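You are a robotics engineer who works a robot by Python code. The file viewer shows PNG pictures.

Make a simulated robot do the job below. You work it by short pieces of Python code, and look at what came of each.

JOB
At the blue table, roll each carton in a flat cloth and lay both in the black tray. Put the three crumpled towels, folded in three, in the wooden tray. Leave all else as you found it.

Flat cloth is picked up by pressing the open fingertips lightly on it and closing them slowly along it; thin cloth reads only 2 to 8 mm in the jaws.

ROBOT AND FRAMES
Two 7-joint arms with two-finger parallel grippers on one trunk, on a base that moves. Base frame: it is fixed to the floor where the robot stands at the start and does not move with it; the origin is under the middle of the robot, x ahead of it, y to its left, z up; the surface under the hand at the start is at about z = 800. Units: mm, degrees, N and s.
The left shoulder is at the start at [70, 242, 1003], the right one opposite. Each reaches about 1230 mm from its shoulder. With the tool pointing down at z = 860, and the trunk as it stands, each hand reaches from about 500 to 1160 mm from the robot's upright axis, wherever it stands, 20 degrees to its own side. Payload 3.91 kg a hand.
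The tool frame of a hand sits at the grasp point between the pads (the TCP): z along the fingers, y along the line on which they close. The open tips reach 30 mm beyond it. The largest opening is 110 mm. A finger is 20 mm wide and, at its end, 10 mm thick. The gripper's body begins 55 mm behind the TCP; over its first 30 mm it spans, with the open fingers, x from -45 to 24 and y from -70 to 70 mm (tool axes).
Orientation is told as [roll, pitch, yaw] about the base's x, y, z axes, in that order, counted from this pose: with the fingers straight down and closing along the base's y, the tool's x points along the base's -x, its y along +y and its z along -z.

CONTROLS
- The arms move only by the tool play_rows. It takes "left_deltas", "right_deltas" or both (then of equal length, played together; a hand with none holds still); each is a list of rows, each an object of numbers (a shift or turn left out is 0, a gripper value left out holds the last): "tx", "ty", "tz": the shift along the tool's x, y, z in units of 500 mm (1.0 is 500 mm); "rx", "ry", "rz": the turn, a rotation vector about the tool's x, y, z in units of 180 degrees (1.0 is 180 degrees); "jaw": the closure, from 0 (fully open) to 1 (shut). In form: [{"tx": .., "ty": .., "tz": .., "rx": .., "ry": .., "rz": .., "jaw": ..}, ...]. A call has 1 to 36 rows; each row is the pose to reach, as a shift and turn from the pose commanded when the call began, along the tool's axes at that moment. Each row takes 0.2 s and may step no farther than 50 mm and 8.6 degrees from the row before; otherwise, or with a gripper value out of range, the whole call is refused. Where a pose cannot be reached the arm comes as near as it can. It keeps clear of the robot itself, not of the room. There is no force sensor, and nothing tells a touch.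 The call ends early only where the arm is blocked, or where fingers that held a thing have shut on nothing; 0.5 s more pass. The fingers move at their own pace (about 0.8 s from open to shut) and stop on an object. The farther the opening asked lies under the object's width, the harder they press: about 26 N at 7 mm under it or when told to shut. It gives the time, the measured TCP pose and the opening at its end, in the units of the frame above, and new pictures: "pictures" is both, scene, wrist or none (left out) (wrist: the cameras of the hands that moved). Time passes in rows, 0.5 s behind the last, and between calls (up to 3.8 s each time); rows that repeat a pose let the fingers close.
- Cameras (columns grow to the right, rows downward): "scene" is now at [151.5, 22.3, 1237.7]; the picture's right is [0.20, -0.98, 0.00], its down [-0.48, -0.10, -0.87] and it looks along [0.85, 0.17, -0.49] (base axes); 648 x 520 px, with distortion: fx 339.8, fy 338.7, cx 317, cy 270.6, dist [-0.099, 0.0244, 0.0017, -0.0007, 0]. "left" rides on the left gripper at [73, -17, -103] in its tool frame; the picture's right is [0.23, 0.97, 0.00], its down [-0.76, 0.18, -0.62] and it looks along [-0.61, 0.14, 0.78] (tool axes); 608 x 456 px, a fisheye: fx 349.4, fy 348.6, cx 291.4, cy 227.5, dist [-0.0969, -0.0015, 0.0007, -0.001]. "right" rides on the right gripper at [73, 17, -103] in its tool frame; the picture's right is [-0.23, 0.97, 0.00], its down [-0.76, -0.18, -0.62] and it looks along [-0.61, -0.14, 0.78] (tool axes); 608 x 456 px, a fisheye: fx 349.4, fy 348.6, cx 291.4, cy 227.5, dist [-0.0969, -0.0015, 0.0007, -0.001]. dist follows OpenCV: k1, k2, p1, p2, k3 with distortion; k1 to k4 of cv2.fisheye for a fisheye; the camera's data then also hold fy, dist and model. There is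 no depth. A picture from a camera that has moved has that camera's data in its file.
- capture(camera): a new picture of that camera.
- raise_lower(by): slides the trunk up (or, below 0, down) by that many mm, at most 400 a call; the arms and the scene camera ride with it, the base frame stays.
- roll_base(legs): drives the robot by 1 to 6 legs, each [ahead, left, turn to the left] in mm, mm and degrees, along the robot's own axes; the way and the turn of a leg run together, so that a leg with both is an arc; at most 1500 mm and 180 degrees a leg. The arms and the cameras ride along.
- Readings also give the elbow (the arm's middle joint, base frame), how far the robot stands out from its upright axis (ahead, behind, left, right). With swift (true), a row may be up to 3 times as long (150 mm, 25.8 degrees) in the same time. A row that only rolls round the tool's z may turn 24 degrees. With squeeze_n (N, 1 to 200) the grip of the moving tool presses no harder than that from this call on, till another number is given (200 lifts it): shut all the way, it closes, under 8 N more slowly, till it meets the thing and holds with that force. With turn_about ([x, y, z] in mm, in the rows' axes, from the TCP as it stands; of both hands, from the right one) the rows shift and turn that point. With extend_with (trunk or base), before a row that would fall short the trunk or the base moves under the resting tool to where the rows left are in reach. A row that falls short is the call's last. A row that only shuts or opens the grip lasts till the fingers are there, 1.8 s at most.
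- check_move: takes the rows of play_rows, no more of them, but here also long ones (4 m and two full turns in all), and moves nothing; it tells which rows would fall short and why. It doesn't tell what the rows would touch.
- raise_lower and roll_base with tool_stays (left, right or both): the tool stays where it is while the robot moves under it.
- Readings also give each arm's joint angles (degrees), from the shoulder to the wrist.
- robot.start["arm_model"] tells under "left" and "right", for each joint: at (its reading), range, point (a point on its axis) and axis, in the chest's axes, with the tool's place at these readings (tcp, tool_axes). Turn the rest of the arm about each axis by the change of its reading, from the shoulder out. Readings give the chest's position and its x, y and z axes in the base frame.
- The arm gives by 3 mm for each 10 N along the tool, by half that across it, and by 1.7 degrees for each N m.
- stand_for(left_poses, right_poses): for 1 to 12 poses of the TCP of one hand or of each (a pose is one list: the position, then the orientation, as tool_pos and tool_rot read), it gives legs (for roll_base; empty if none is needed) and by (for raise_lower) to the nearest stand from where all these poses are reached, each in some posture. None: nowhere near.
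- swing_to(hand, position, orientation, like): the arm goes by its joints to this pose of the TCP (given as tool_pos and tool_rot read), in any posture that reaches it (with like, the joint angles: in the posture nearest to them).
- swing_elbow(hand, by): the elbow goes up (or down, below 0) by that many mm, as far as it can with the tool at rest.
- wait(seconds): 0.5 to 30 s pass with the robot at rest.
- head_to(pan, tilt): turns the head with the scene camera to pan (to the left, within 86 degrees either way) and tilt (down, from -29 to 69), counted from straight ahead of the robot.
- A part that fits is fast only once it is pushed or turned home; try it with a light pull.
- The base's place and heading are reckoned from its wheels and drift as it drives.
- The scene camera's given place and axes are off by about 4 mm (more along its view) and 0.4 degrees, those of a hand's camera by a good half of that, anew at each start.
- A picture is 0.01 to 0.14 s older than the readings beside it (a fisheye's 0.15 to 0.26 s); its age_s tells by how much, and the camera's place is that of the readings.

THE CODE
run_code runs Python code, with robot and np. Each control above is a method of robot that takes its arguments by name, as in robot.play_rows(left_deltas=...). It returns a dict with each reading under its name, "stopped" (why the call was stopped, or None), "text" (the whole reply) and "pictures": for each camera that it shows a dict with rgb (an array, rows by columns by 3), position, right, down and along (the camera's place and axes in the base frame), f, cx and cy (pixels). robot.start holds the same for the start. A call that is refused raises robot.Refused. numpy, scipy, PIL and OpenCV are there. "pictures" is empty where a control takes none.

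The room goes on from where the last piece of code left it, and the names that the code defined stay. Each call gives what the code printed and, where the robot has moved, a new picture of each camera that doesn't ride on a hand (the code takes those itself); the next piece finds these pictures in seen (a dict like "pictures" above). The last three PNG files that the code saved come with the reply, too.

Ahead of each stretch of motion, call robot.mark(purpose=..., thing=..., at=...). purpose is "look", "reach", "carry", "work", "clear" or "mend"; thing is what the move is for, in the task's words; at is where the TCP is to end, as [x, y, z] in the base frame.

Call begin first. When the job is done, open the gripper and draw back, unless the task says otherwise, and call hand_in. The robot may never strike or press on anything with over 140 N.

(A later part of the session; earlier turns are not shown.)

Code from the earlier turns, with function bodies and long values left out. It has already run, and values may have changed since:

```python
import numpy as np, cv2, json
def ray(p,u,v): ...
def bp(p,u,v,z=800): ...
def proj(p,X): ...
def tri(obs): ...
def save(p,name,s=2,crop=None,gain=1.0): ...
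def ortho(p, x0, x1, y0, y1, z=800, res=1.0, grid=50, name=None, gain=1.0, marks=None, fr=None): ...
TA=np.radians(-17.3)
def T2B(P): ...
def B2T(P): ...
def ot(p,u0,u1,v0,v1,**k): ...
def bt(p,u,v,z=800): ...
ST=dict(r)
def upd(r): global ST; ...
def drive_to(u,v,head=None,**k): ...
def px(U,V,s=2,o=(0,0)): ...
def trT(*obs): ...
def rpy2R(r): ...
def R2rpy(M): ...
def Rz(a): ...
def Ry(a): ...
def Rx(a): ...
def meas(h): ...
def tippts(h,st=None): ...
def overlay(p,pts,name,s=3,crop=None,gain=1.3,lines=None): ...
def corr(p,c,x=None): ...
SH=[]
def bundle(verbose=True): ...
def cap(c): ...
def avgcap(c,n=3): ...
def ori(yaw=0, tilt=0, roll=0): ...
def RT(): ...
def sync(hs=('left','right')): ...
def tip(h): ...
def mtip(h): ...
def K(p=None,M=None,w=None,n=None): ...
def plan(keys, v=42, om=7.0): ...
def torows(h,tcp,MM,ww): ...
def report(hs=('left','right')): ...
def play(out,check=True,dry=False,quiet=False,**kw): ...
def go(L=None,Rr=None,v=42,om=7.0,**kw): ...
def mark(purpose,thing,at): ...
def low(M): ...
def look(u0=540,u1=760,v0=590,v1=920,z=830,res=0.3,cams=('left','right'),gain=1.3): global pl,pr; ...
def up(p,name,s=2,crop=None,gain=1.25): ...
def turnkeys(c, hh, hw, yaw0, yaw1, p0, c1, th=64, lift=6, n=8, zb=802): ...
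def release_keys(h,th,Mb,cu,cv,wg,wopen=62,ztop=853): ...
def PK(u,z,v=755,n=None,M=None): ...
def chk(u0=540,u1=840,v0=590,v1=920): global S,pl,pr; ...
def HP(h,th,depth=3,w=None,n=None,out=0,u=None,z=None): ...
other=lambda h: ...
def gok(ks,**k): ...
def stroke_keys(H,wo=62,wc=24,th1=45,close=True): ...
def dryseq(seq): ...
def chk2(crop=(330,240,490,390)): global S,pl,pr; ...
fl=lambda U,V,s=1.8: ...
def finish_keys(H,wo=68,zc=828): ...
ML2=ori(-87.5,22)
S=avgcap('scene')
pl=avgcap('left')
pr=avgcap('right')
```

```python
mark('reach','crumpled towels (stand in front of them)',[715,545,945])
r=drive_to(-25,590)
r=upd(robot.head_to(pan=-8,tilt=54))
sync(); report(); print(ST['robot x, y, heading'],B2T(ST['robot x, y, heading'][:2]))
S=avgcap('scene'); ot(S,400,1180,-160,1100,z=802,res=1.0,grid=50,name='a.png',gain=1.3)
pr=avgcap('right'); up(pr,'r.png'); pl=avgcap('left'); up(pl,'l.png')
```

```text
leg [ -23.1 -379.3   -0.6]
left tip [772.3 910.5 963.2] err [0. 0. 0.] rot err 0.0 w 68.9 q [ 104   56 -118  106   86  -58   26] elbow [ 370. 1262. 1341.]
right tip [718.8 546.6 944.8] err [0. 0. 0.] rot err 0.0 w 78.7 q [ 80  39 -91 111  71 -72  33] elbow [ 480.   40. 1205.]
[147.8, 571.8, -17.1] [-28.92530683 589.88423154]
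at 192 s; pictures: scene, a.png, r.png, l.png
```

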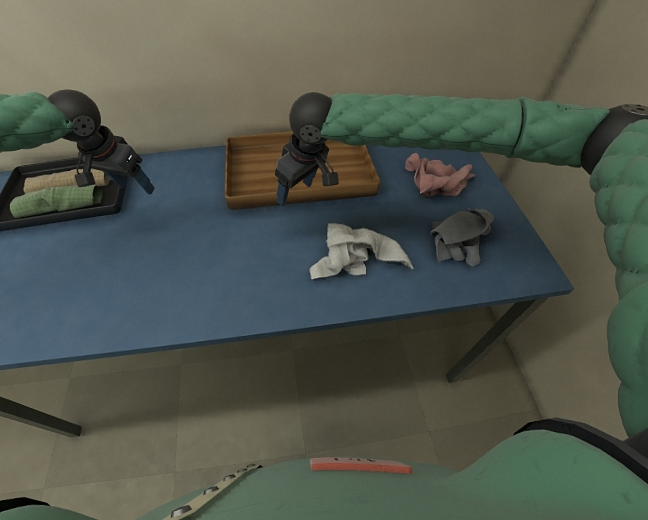

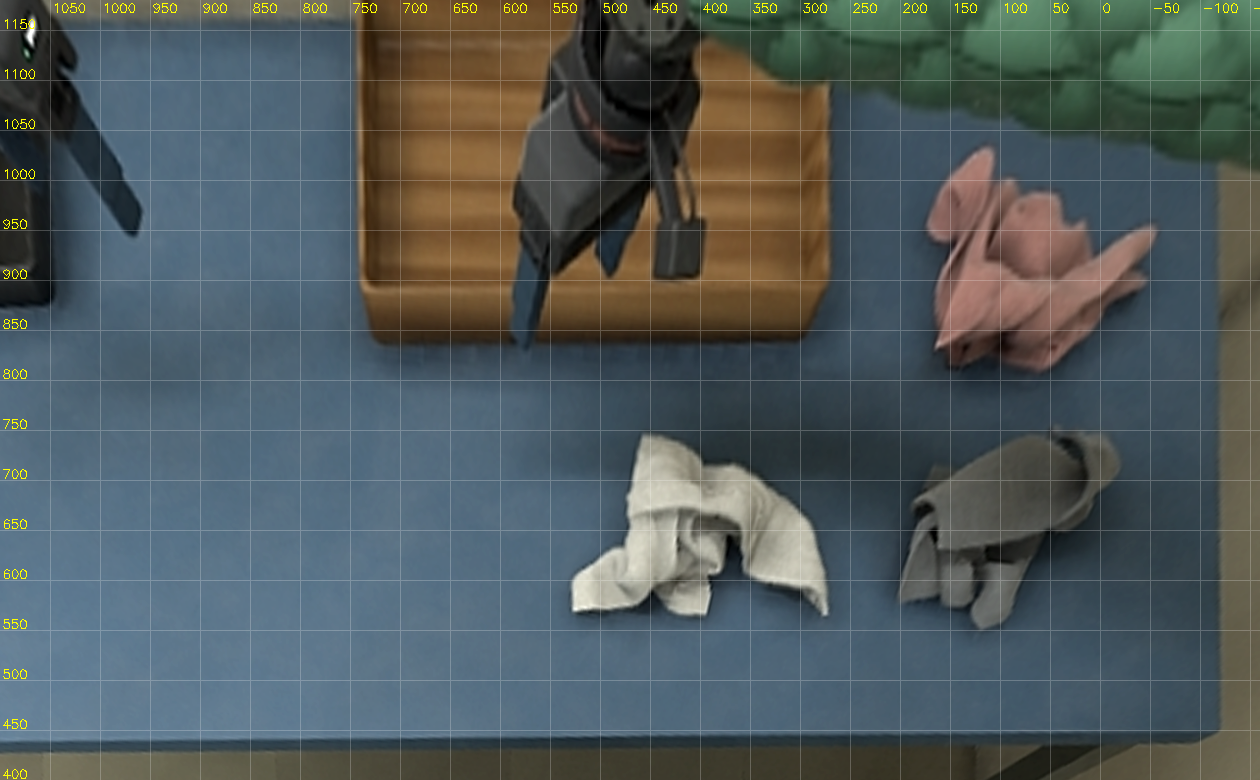

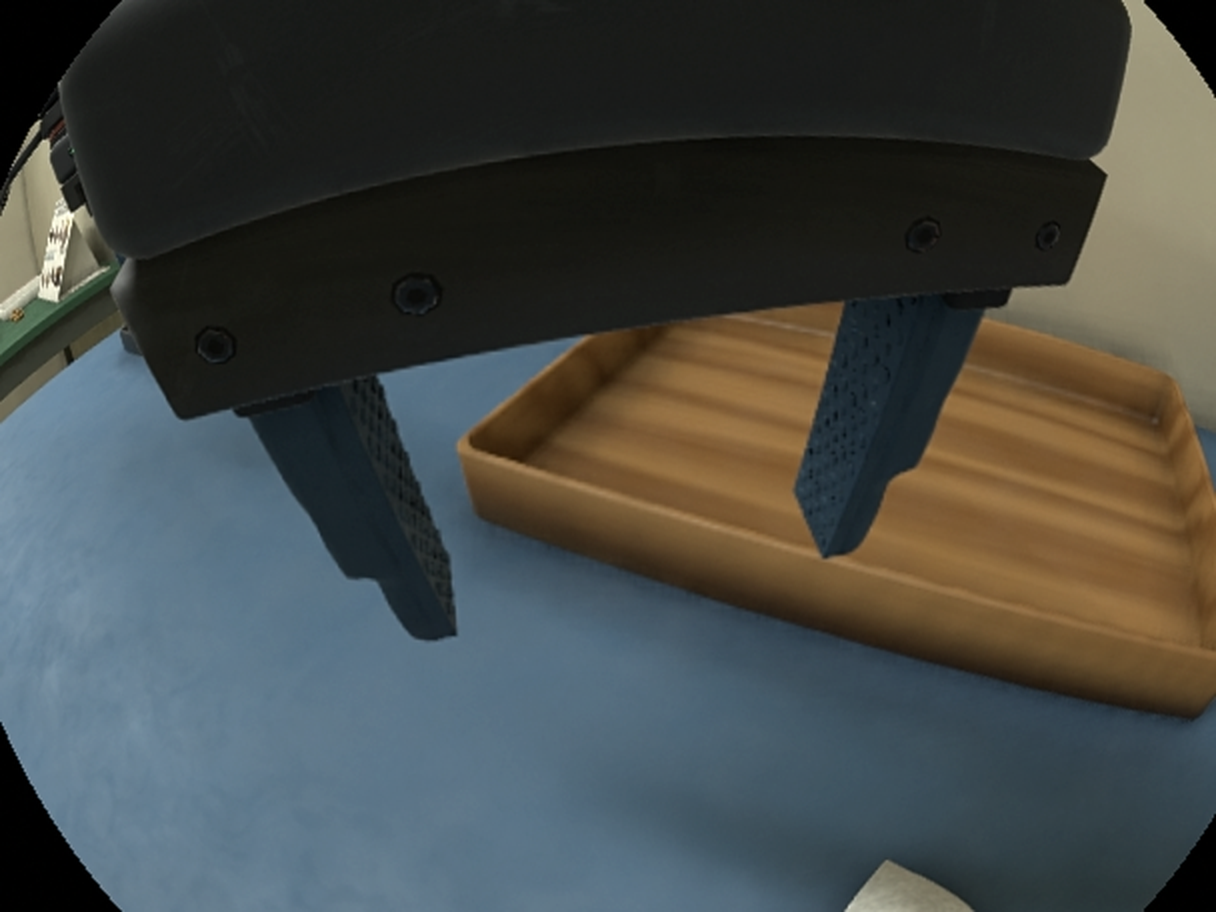

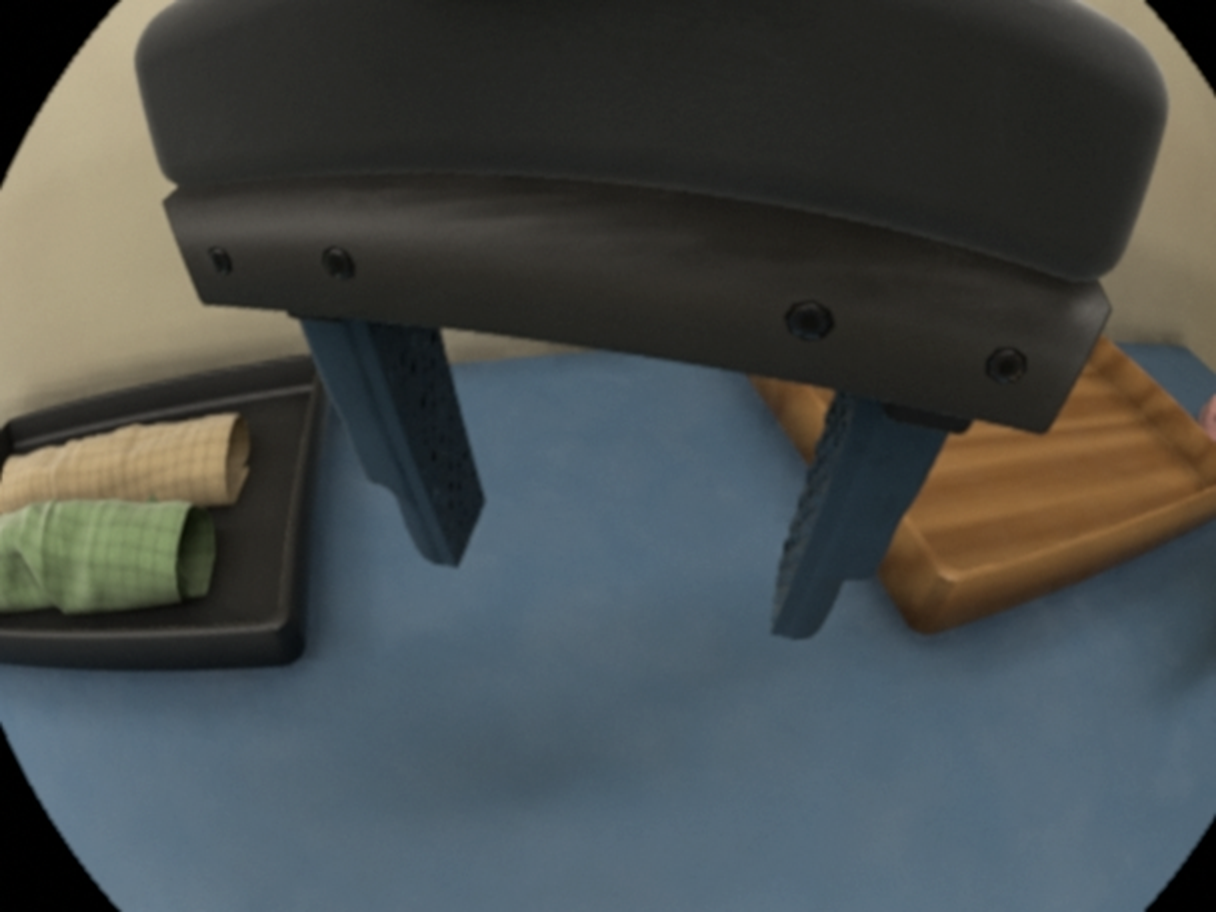

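```python
print('side wall',bt(S,507,345,0).round(),bt(S,541,415,0).round())
mark('reach','corners of the white towel',[585,290,900])
go(Rr=[K([640,400,945],ori(30,8),60),K([610,330,930],ori(22,4),50)],L=[K([680,690,955],ori(-25,8),60),K([612,530,930],ori(-22,4),50)])
pr=avgcap('right'); up(pr,'r.png',gain=1.15); pl=avgcap('left'); up(pl,'l.png',gain=1.15)
save(S,'a.png',s=9,crop=(295,205,430,295),gain=1.15)
```

```text
side wall [ 601. -415.    0.] [ 270. -423.    0.]
rows 11 clock 194.4
left tip [611.  528.4 929.9] err [-1.  -1.6 -0.1] rot err 0.1 w 51.0 q [  99   21 -114  114   85  -66   71] elbow [ 554.  999. 1345.]
right tip [609.9 328.6 929.7] err [-0.1 -1.4 -0.3] rot err 0.3 w 51.6 q [ 79  61 -92 124  76 -80  42] elbow [ 334. -103. 1224.]
at 194 s; pictures: scene, r.png, l.png, a.png
```

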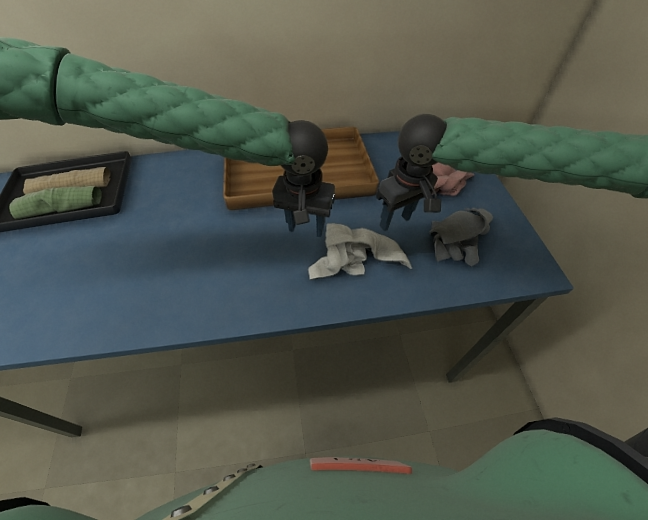

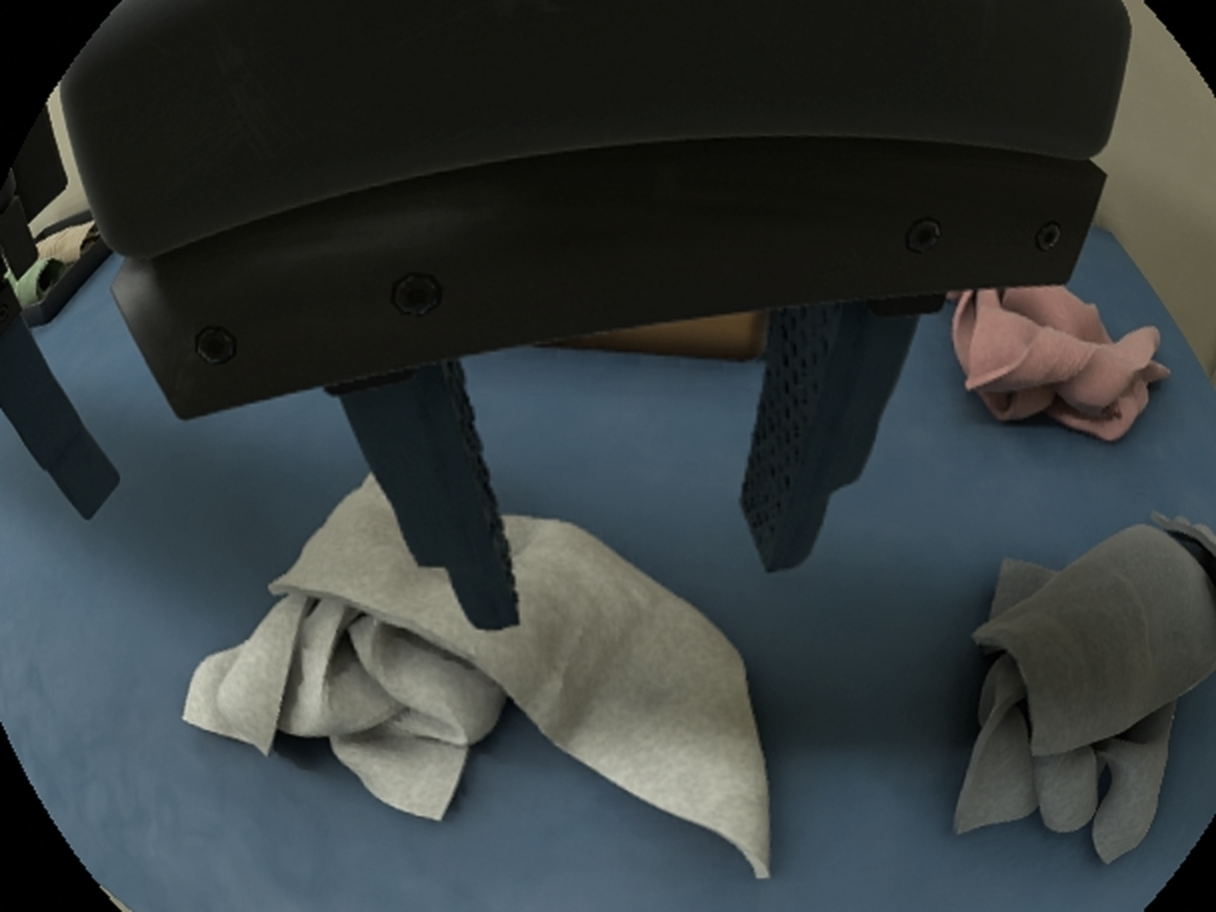

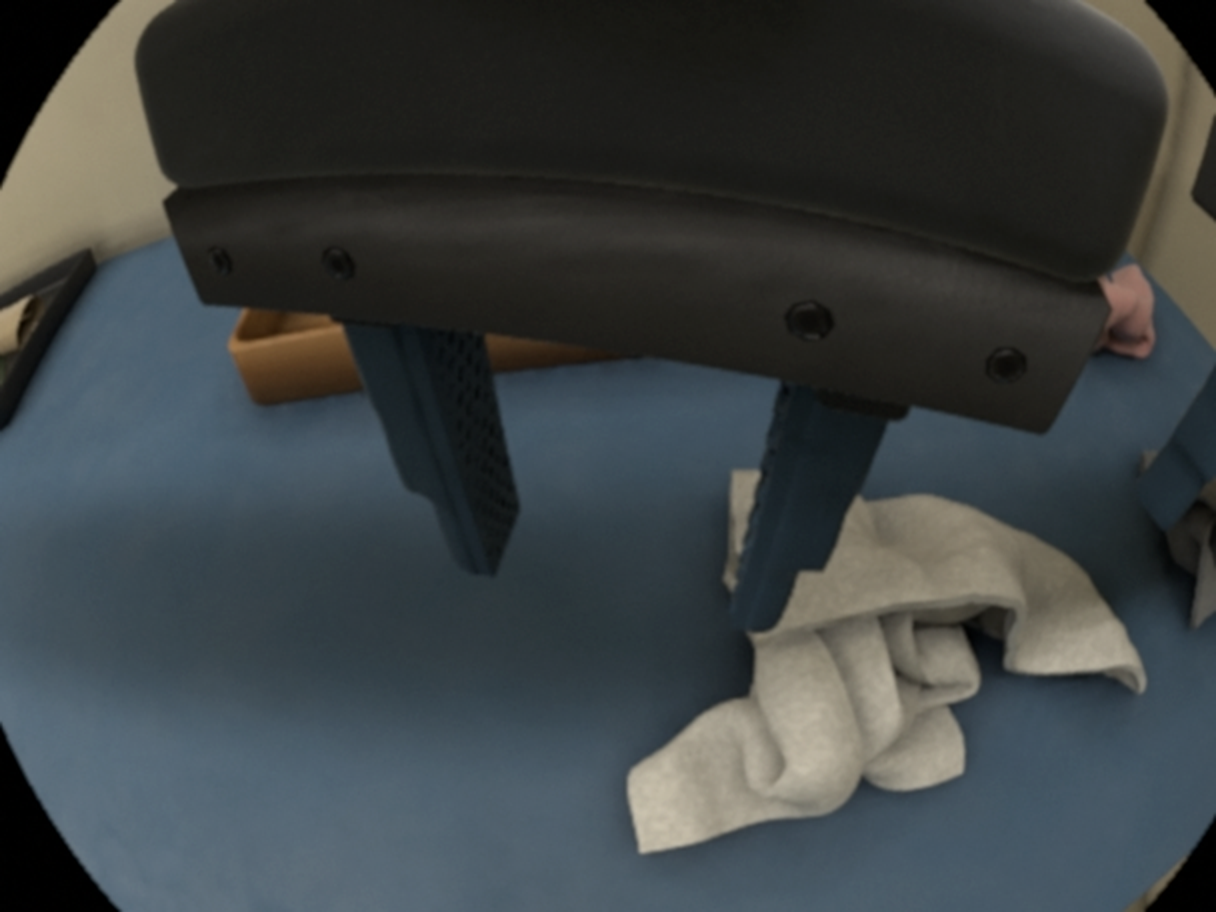

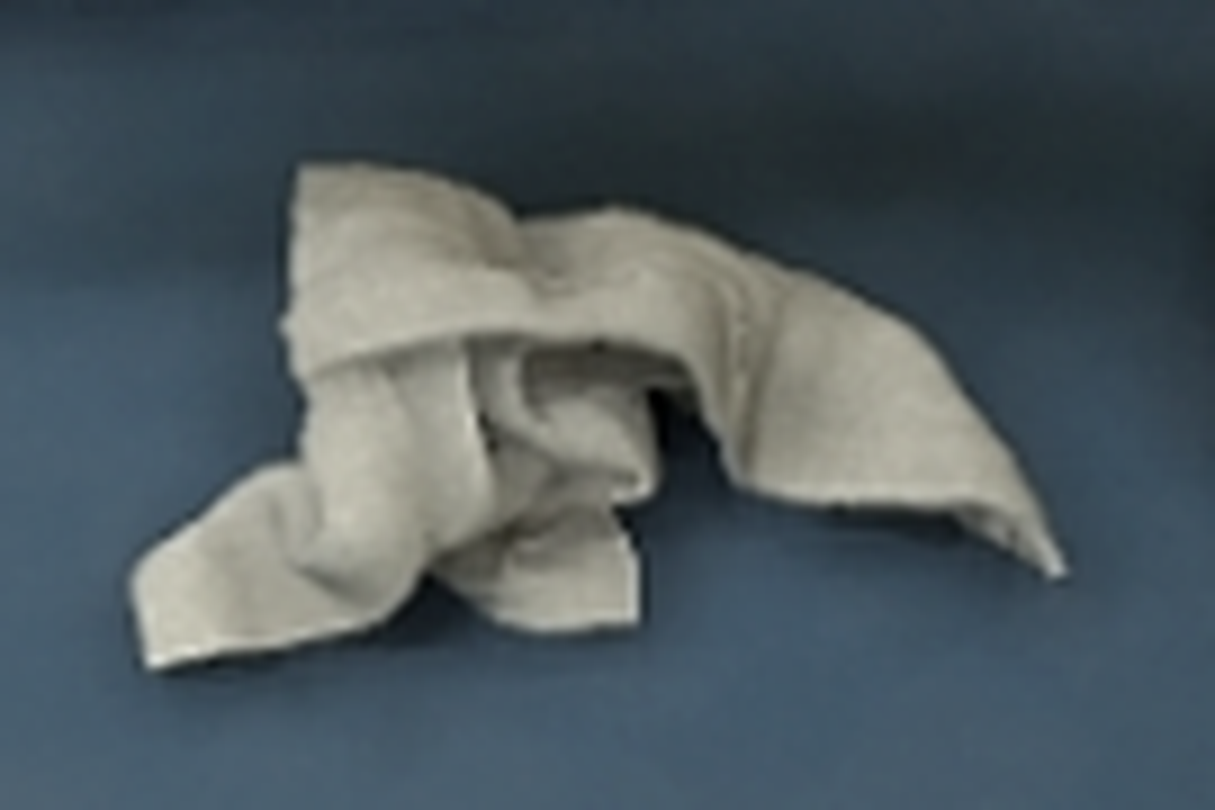

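```python
f2=lambda U,V: fl(U,V,2)
o=(295,205)
pts=dict(A=((765,877),(1142,692),(1063,575)),B=((270,590),(752,638),(305,383)),C=((183,718),(640,853),(148,668)),D=((442,820),(963,772),(638,622)),E=((372,474),(732,471),(300,165)))
for n,(a,b,c) in pts.items():
    print(n,trT((pr,f2(*a)),(pl,f2(*b)),(S,px(*c,9,o))),trT((pr,f2(*a)),(pl,f2(*b))))
    if n in 'ACD': SH.append(([('right',pr,f2(*a)),('left',pl,f2(*b)),('scene',S,px(*c,9,o))],None))
print(bundle()[-3:])
up(pr,'r.png',s=5,crop=(80,220,320,420),gain=1.2); up(pl,'l.png',s=4,crop=(300,220,590,440),gain=1.2)
```

```text
A (array([559.5, 277.7, 810.3]), [0.4, 0.3, 0.1]) (array([559.5, 277.8, 810.4]), [0.4, 0.4])
B (array([627.2, 478.2, 844.1]), [1.3, 1.9, 1.2]) (array([627.7, 478.9, 843.7]), [1.5, 1.5])
C (array([564.4, 527.8, 808. ]), [0.3, 0.3, 0.5]) (array([564.3, 527.7, 807.6]), [0.1, 0.1])
D (array([563.6, 394.9, 805.2]), [0.1, 0.2, 0.4]) (array([563.5, 394.7, 805.4]), [0.0, 0.0])
E (array([707.4, 464.8, 836.6]), [8.1, 3.6, 4.5]) (array([706.5, 465.1, 834.1]), [5.8, 5.8])
{'scene': array([ 1.34, -1.36,  3.19,  0.16,  0.29,  0.05]), 'left': array([-3.33, -0.33,  0.76, -0.04, -0.06,  0.04]), 'right': array([ 1.37, -0.65,  4.28,  0.04,  0.04,  0.04])} rms 0.38645222437457505
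[[559.7 277.7 810.1]
 [564.3 527.7 807.8]
 [563.6 394.7 805.3]]
at 194 s; pictures: r.png, l.png
```

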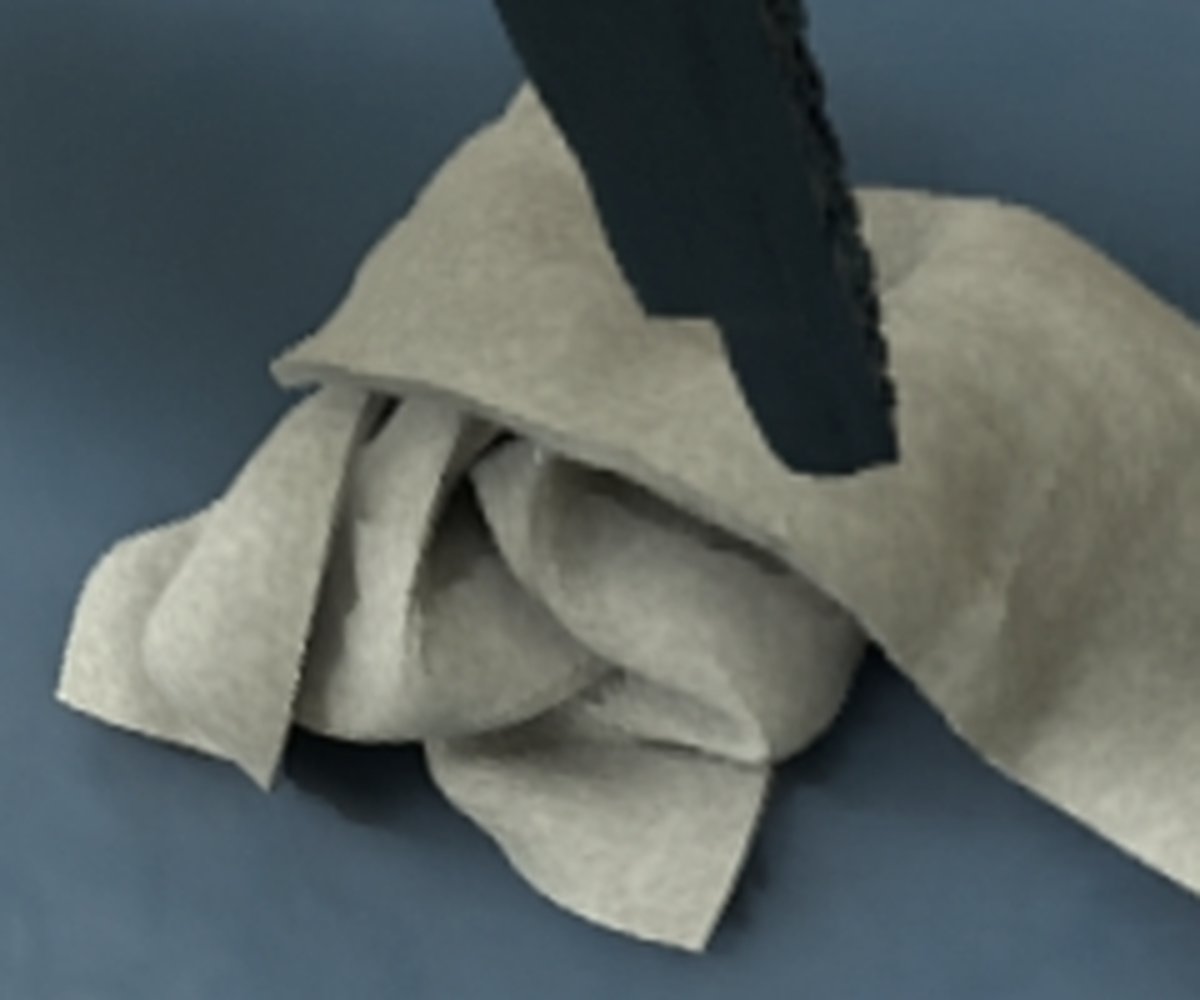

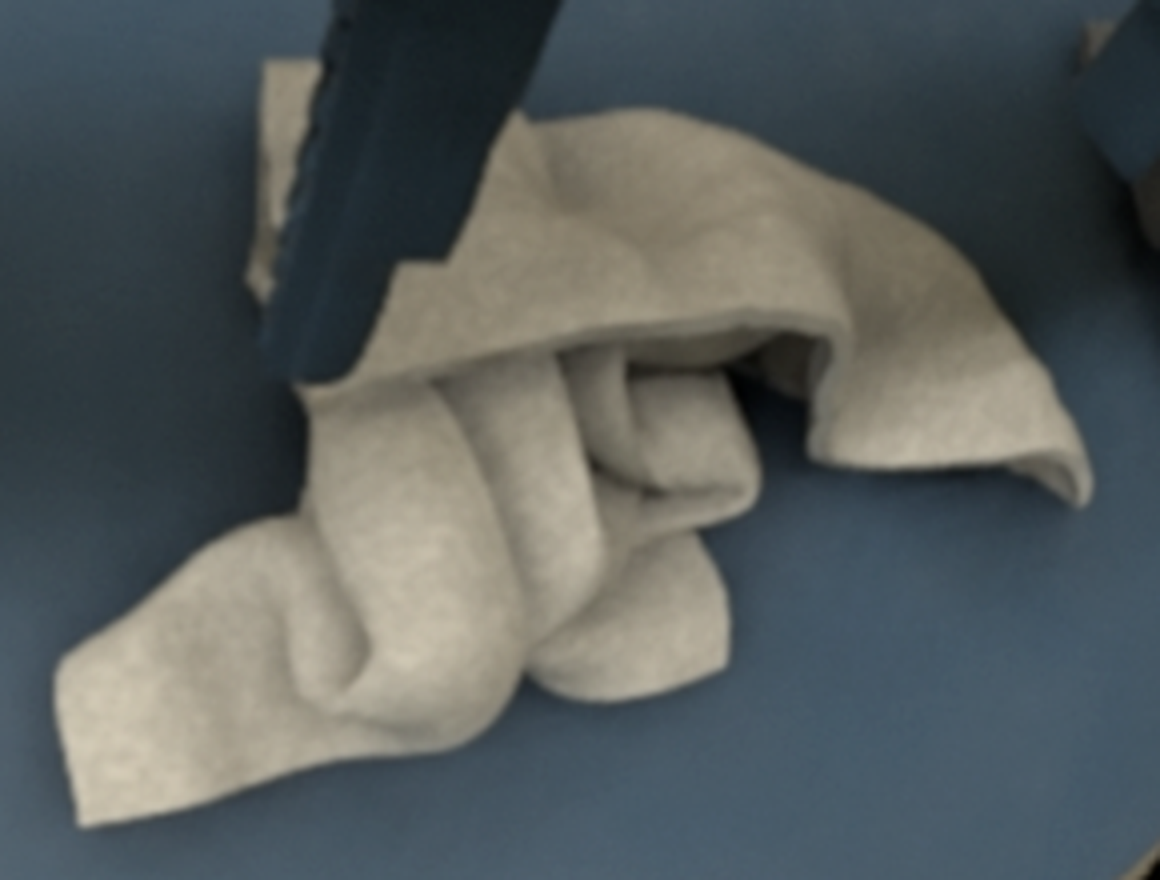

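```python
def dirv(yaw): return np.array([np.cos(np.radians(yaw)),np.sin(np.radians(yaw)),0])
def cpose(c,yaw,d=24,tilt=26,zlow=799.3):
    M=ori(yaw,tilt); p=np.array([c[0],c[1],0.])+d*dirv(yaw); p[2]=zlow+low(M); return p,M
def approach(p,M,w,back=16,h=14):
    return p+np.array([0,0,h])-M[:,2]*np.array([1,1,0])*back*0.5
pC,MC=cpose((564.3,527.7),-43,25,28); pD,MD=cpose((563.6,394.7),42,23,28)
kL=[K(pC+[-12,12,50],MC,42),K(pC+[-2,2,14],n=3)]; kR=[K(pD+[-12,-12,50],MD,38),K(pD+[-2,-2,14],n=3)]
go(L=kL+[K(pC)],Rr=kR+[K(pD)],dry=True)
go(L=kL,Rr=kR); sync()
pr=avgcap('right'); up(pr,'r.png',gain=1.15); pl=avgcap('left'); up(pl,'l.png',gain=1.15)
```

```text
CHECK: 9 every row is in reach
rows 8 clock 197.2
left tip [581.3 511.4 817.7] err [ 0.7 -1.2 -0.3] rot err 0.2 w 42.6 q [  88   24 -121  120   41  -53   74] elbow [ 548. 1025. 1247.]
right tip [578.8 407.2 818.3] err [ 0.1 -0.9  0.3] rot err 0.4 w 39.6 q [ 66  61 -97 128  46 -52  37] elbow [ 309. -105. 1155.]
at 197 s; pictures: scene, r.png, l.png
```

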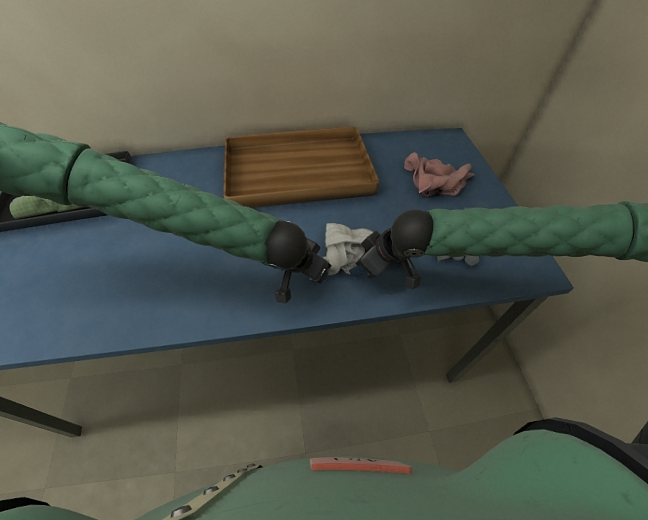

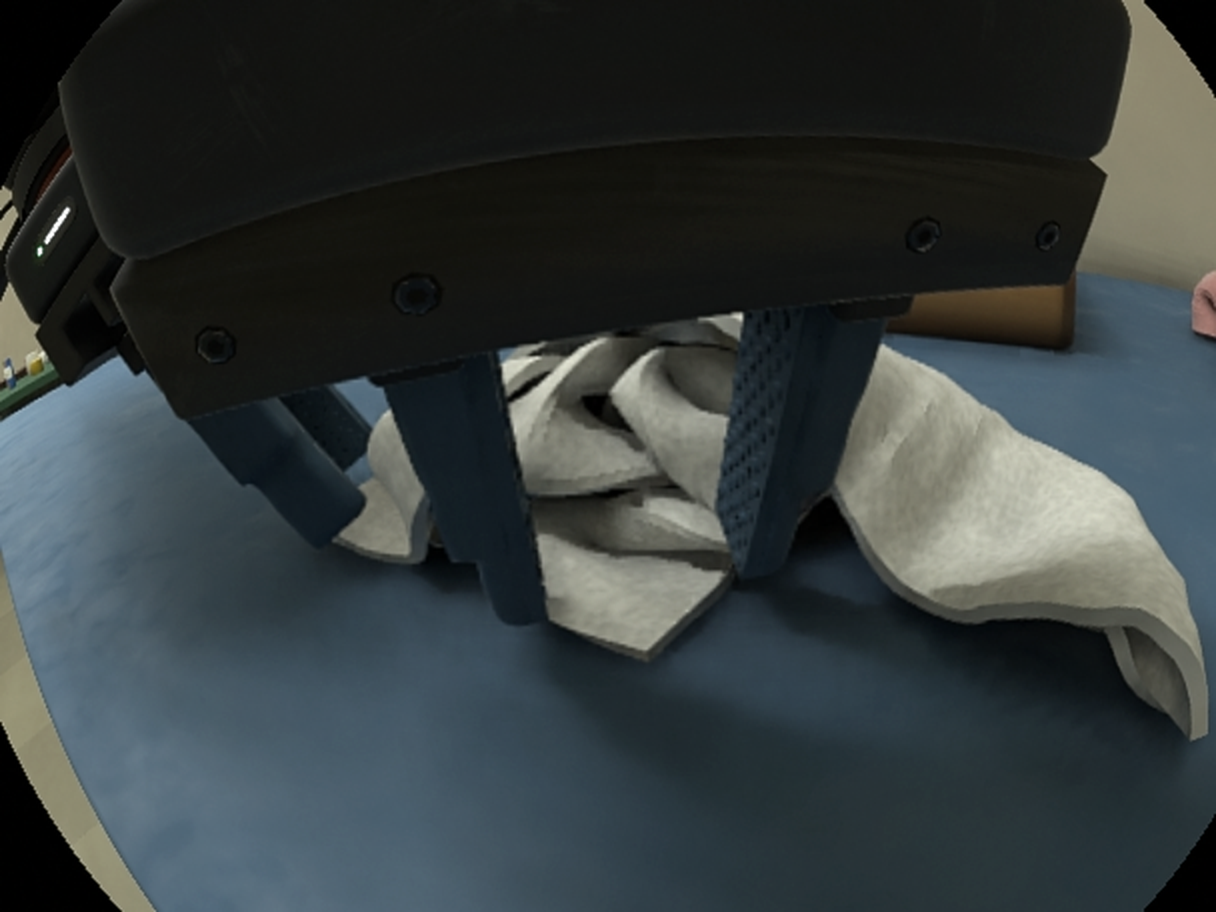

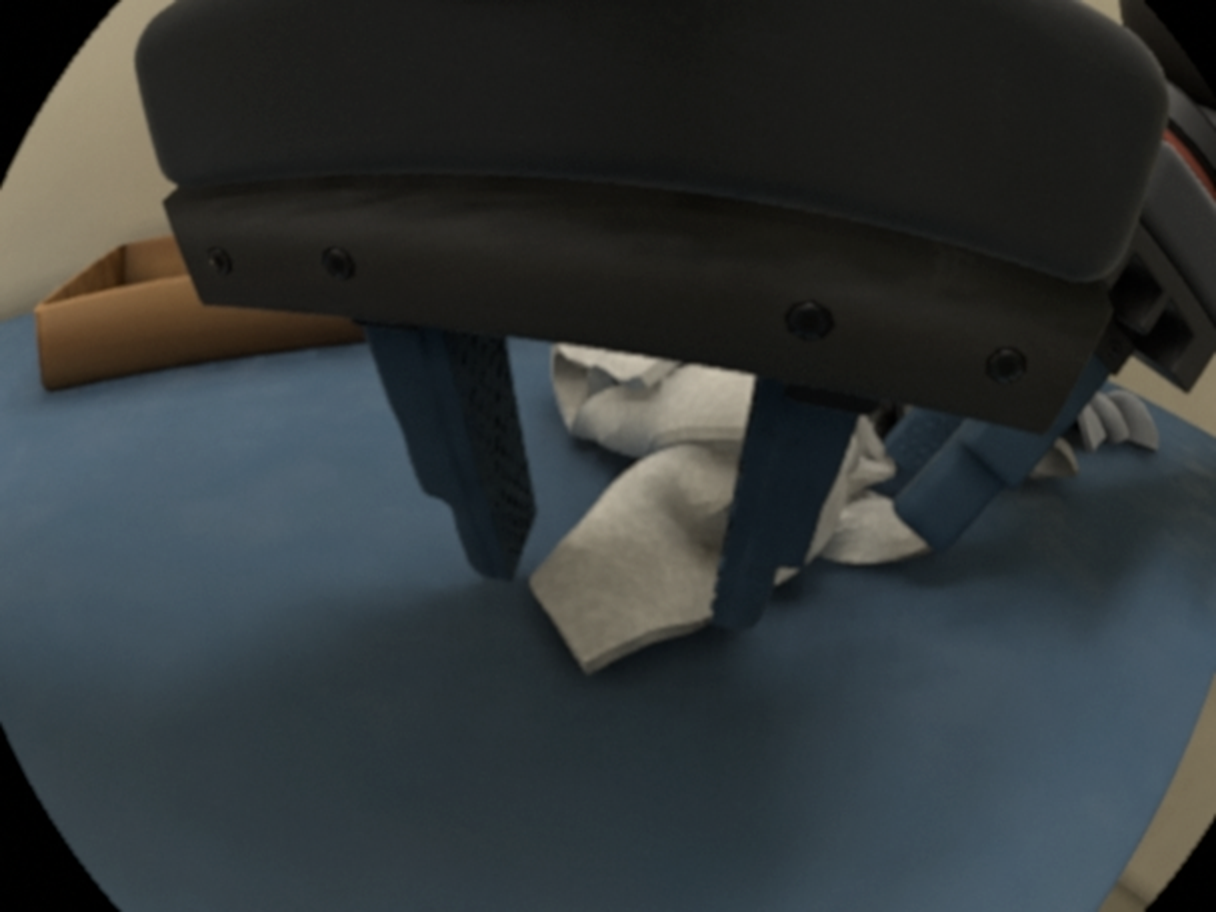

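```python
go(L=[K(pC,n=3),K(n=1)],Rr=[K(pD,n=3),K(n=1)])
mark('work','spread the white towel',[580,408,840])
go(L=[K(w=0,n=8),K(n=2),K(pC+[-4,8,35],n=3)],Rr=[K(w=0,n=8),K(n=2),K(pD+[-4,-8,35],n=3)],squeeze_n=200)
pr=avgcap('right'); up(pr,'r.png',s=1.7,gain=1.15); pl=avgcap('left'); up(pl,'l.png',s=1.7,gain=1.15)
```

```text
rows 4 clock 198.6
left tip [582.6 511.5 805. ] err [0.  0.8 1. ] rot err 0.1 w 41.3 q [  87   24 -121  119   40  -52   74] elbow [ 548. 1025. 1236.]
right tip [580.9 409.7 805.5] err [ 0.2 -0.4  1.5] rot err 0.4 w 36.7 q [ 65  60 -97 127  44 -52  37] elbow [ 311. -101. 1147.]
rows 13 clock 203.3
left tip [577.5 519.3 839.3] err [-1.1  0.7  0.3] rot err 0.1 w 4.5 q [  90   25 -120  122   42  -53   74] elbow [ 544. 1037. 1263.]
right tip [576.4 402.6 838.3] err [-0.3  0.5 -0.7] rot err 0.1 w 3.6 q [ 68  62 -97 130  48 -53  36] elbow [ 304. -111. 1168.]
at 203 s; pictures: scene, r.png, l.png
```

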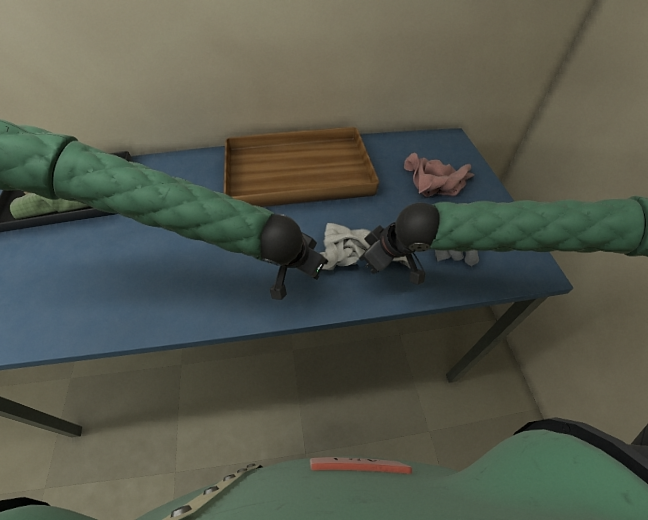

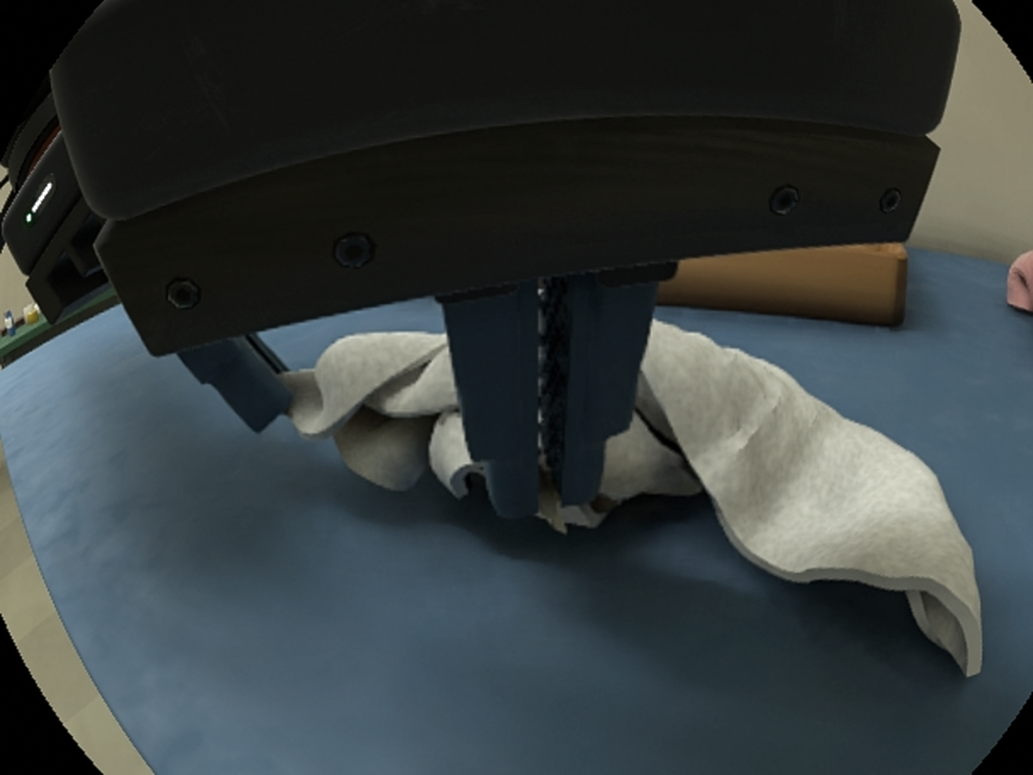

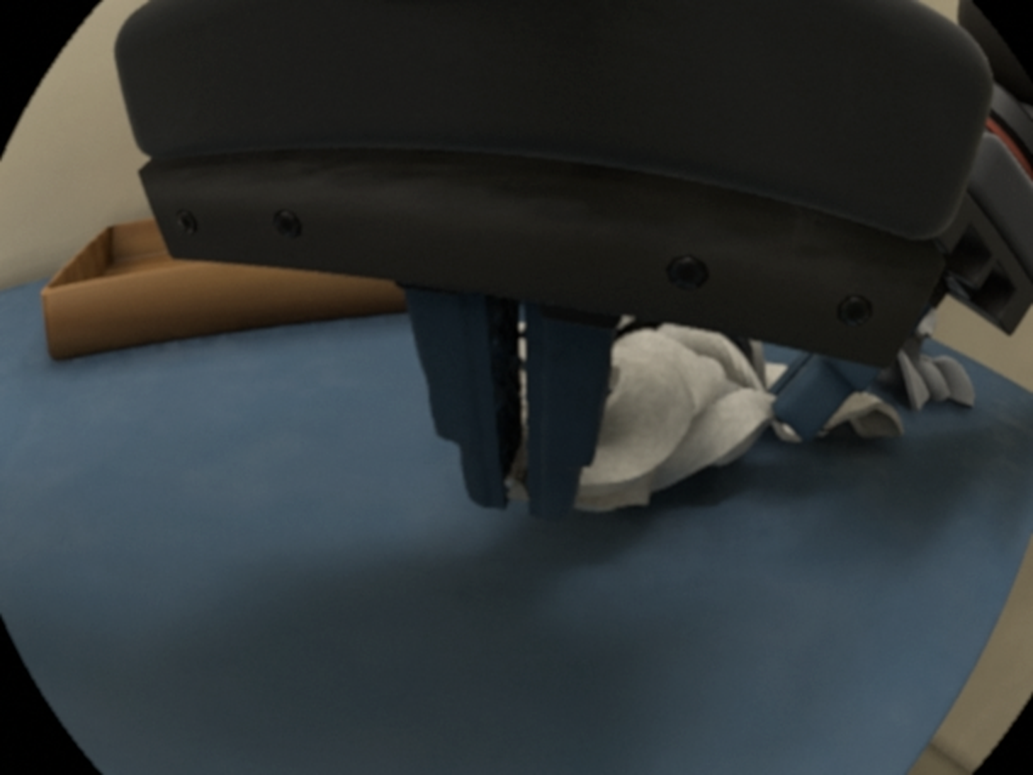

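```python
mark('work','spread the white towel',[690,500,1180])
go(L=[K([610,600,980],ori(-43,24)),K([690,700,1180],ori(-45,20))],Rr=[K([610,425,980],ori(43,24)),K([690,500,1180],ori(45,20))],v=36)
S=avgcap('scene'); save(S,'a.png',s=4,crop=(160,60,440,320),gain=1.15)
pr=avgcap('right'); up(pr,'r.png',s=1.7,gain=1.15); pl=avgcap('left'); up(pl,'l.png',s=1.7,gain=1.15)
```

```text
rows 12 clock 206.9
left tip [ 688.9  702.1 1180. ] err [-1.1  2.1 -0. ] rot err 0.4 w 4.5 q [ 122   45 -115  119  100  -60   25] elbow [ 395. 1193. 1481.]
right tip [ 688.5  501.4 1179. ] err [-1.5  1.4 -1. ] rot err 0.5 w 3.6 q [ 96  46 -83 118  88 -80  28] elbow [ 442.  -13. 1323.]
at 208 s; pictures: scene, a.png, r.png, l.png
```

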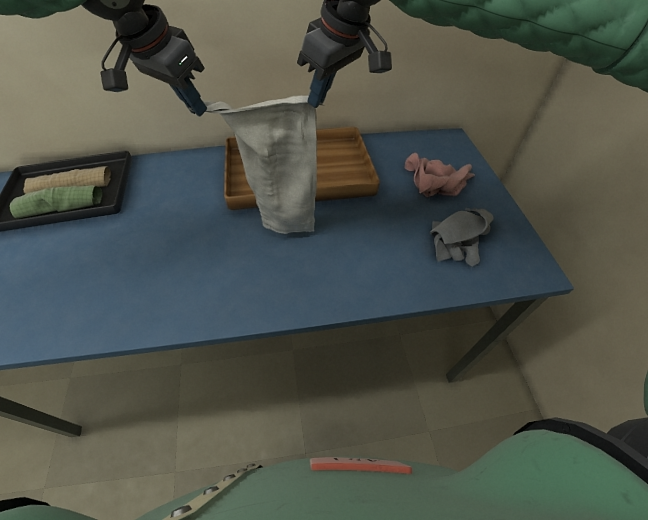

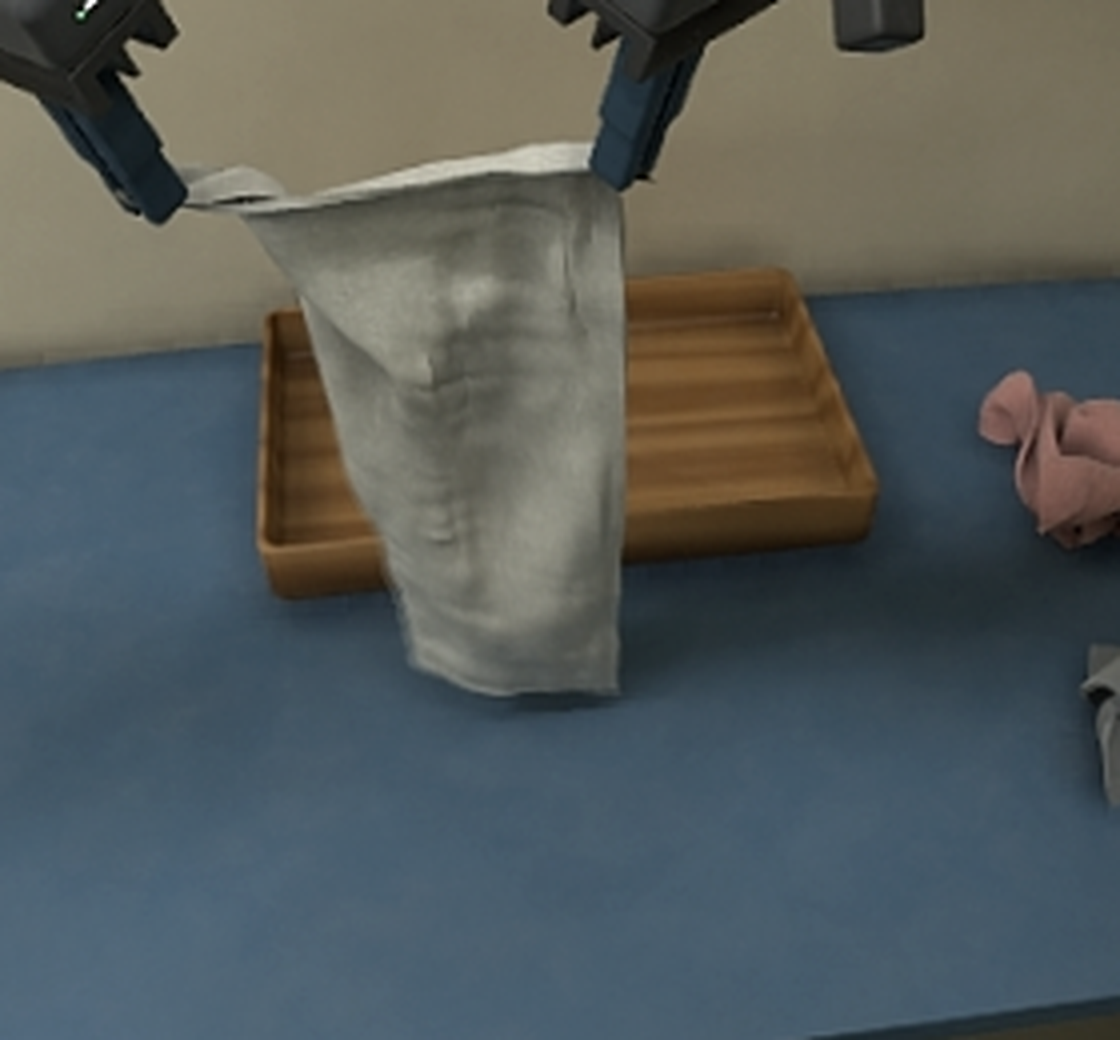

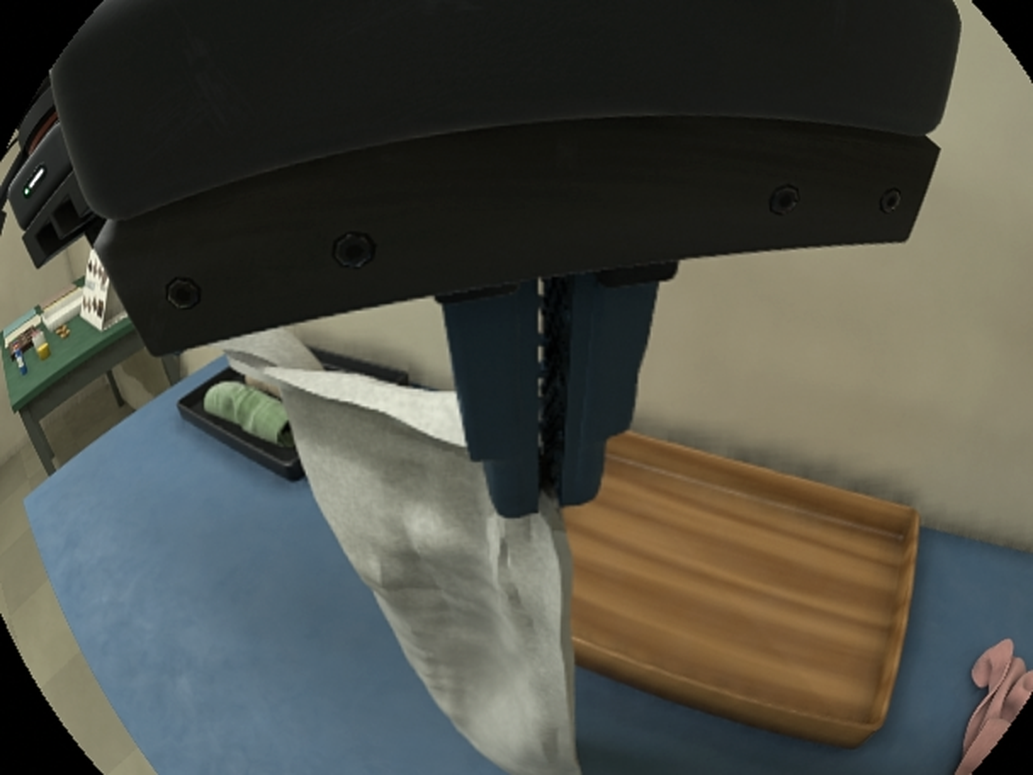

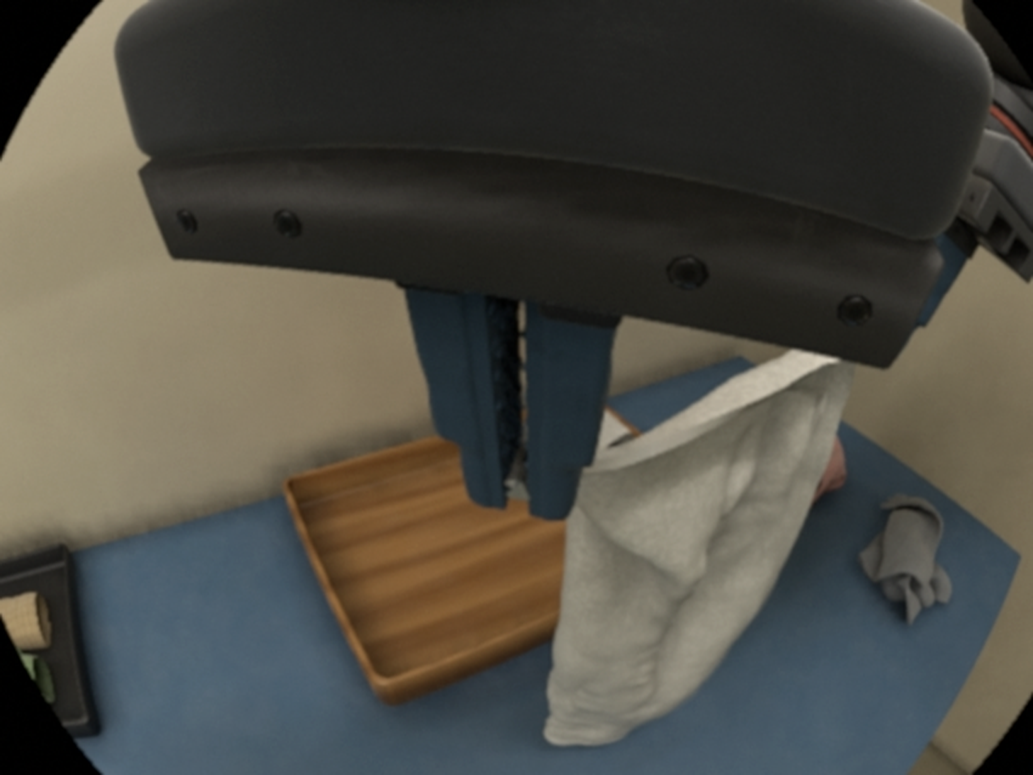

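```python
S=avgcap('scene',6); save(S,'a.png',s=14,crop=(185,80,265,145),gain=1.4)
up(pr,'r.png',s=9,crop=(115,180,235,270),gain=1.5); up(pl,'l.png',s=7,crop=(280,190,440,330),gain=1.5)
f17=lambda U,V: fl(U,V,1.7)
o=(160,60)
print('BL',trT((S,px(412,664,4,o)),(pl,f17(546,738))))
def onplane(p,q,u):
    d=Rz(-np.degrees(TA))@ray(p,*q); oT=B2T(p['position']); return (oT+d*(u-oT[0])/d[0]).round()
for q in [(412,664),(619,695),(505,695),(240,215),(300,300),(622,195)]: print(q,onplane(S,px(*q,4,o),700))
```

```text
BL (array([731.9, 629.2, 832.8]), [1.8, 1.8])
(412, 664) [700. 628. 864.]
(619, 695) [700. 500. 816.]
(505, 695) [700. 573. 827.]
(240, 215) [ 700.  669. 1163.]
(300, 300) [ 700.  651. 1118.]
(622, 195) [ 700.  498. 1158.]
at 208 s; pictures: a.png, r.png, l.png
```

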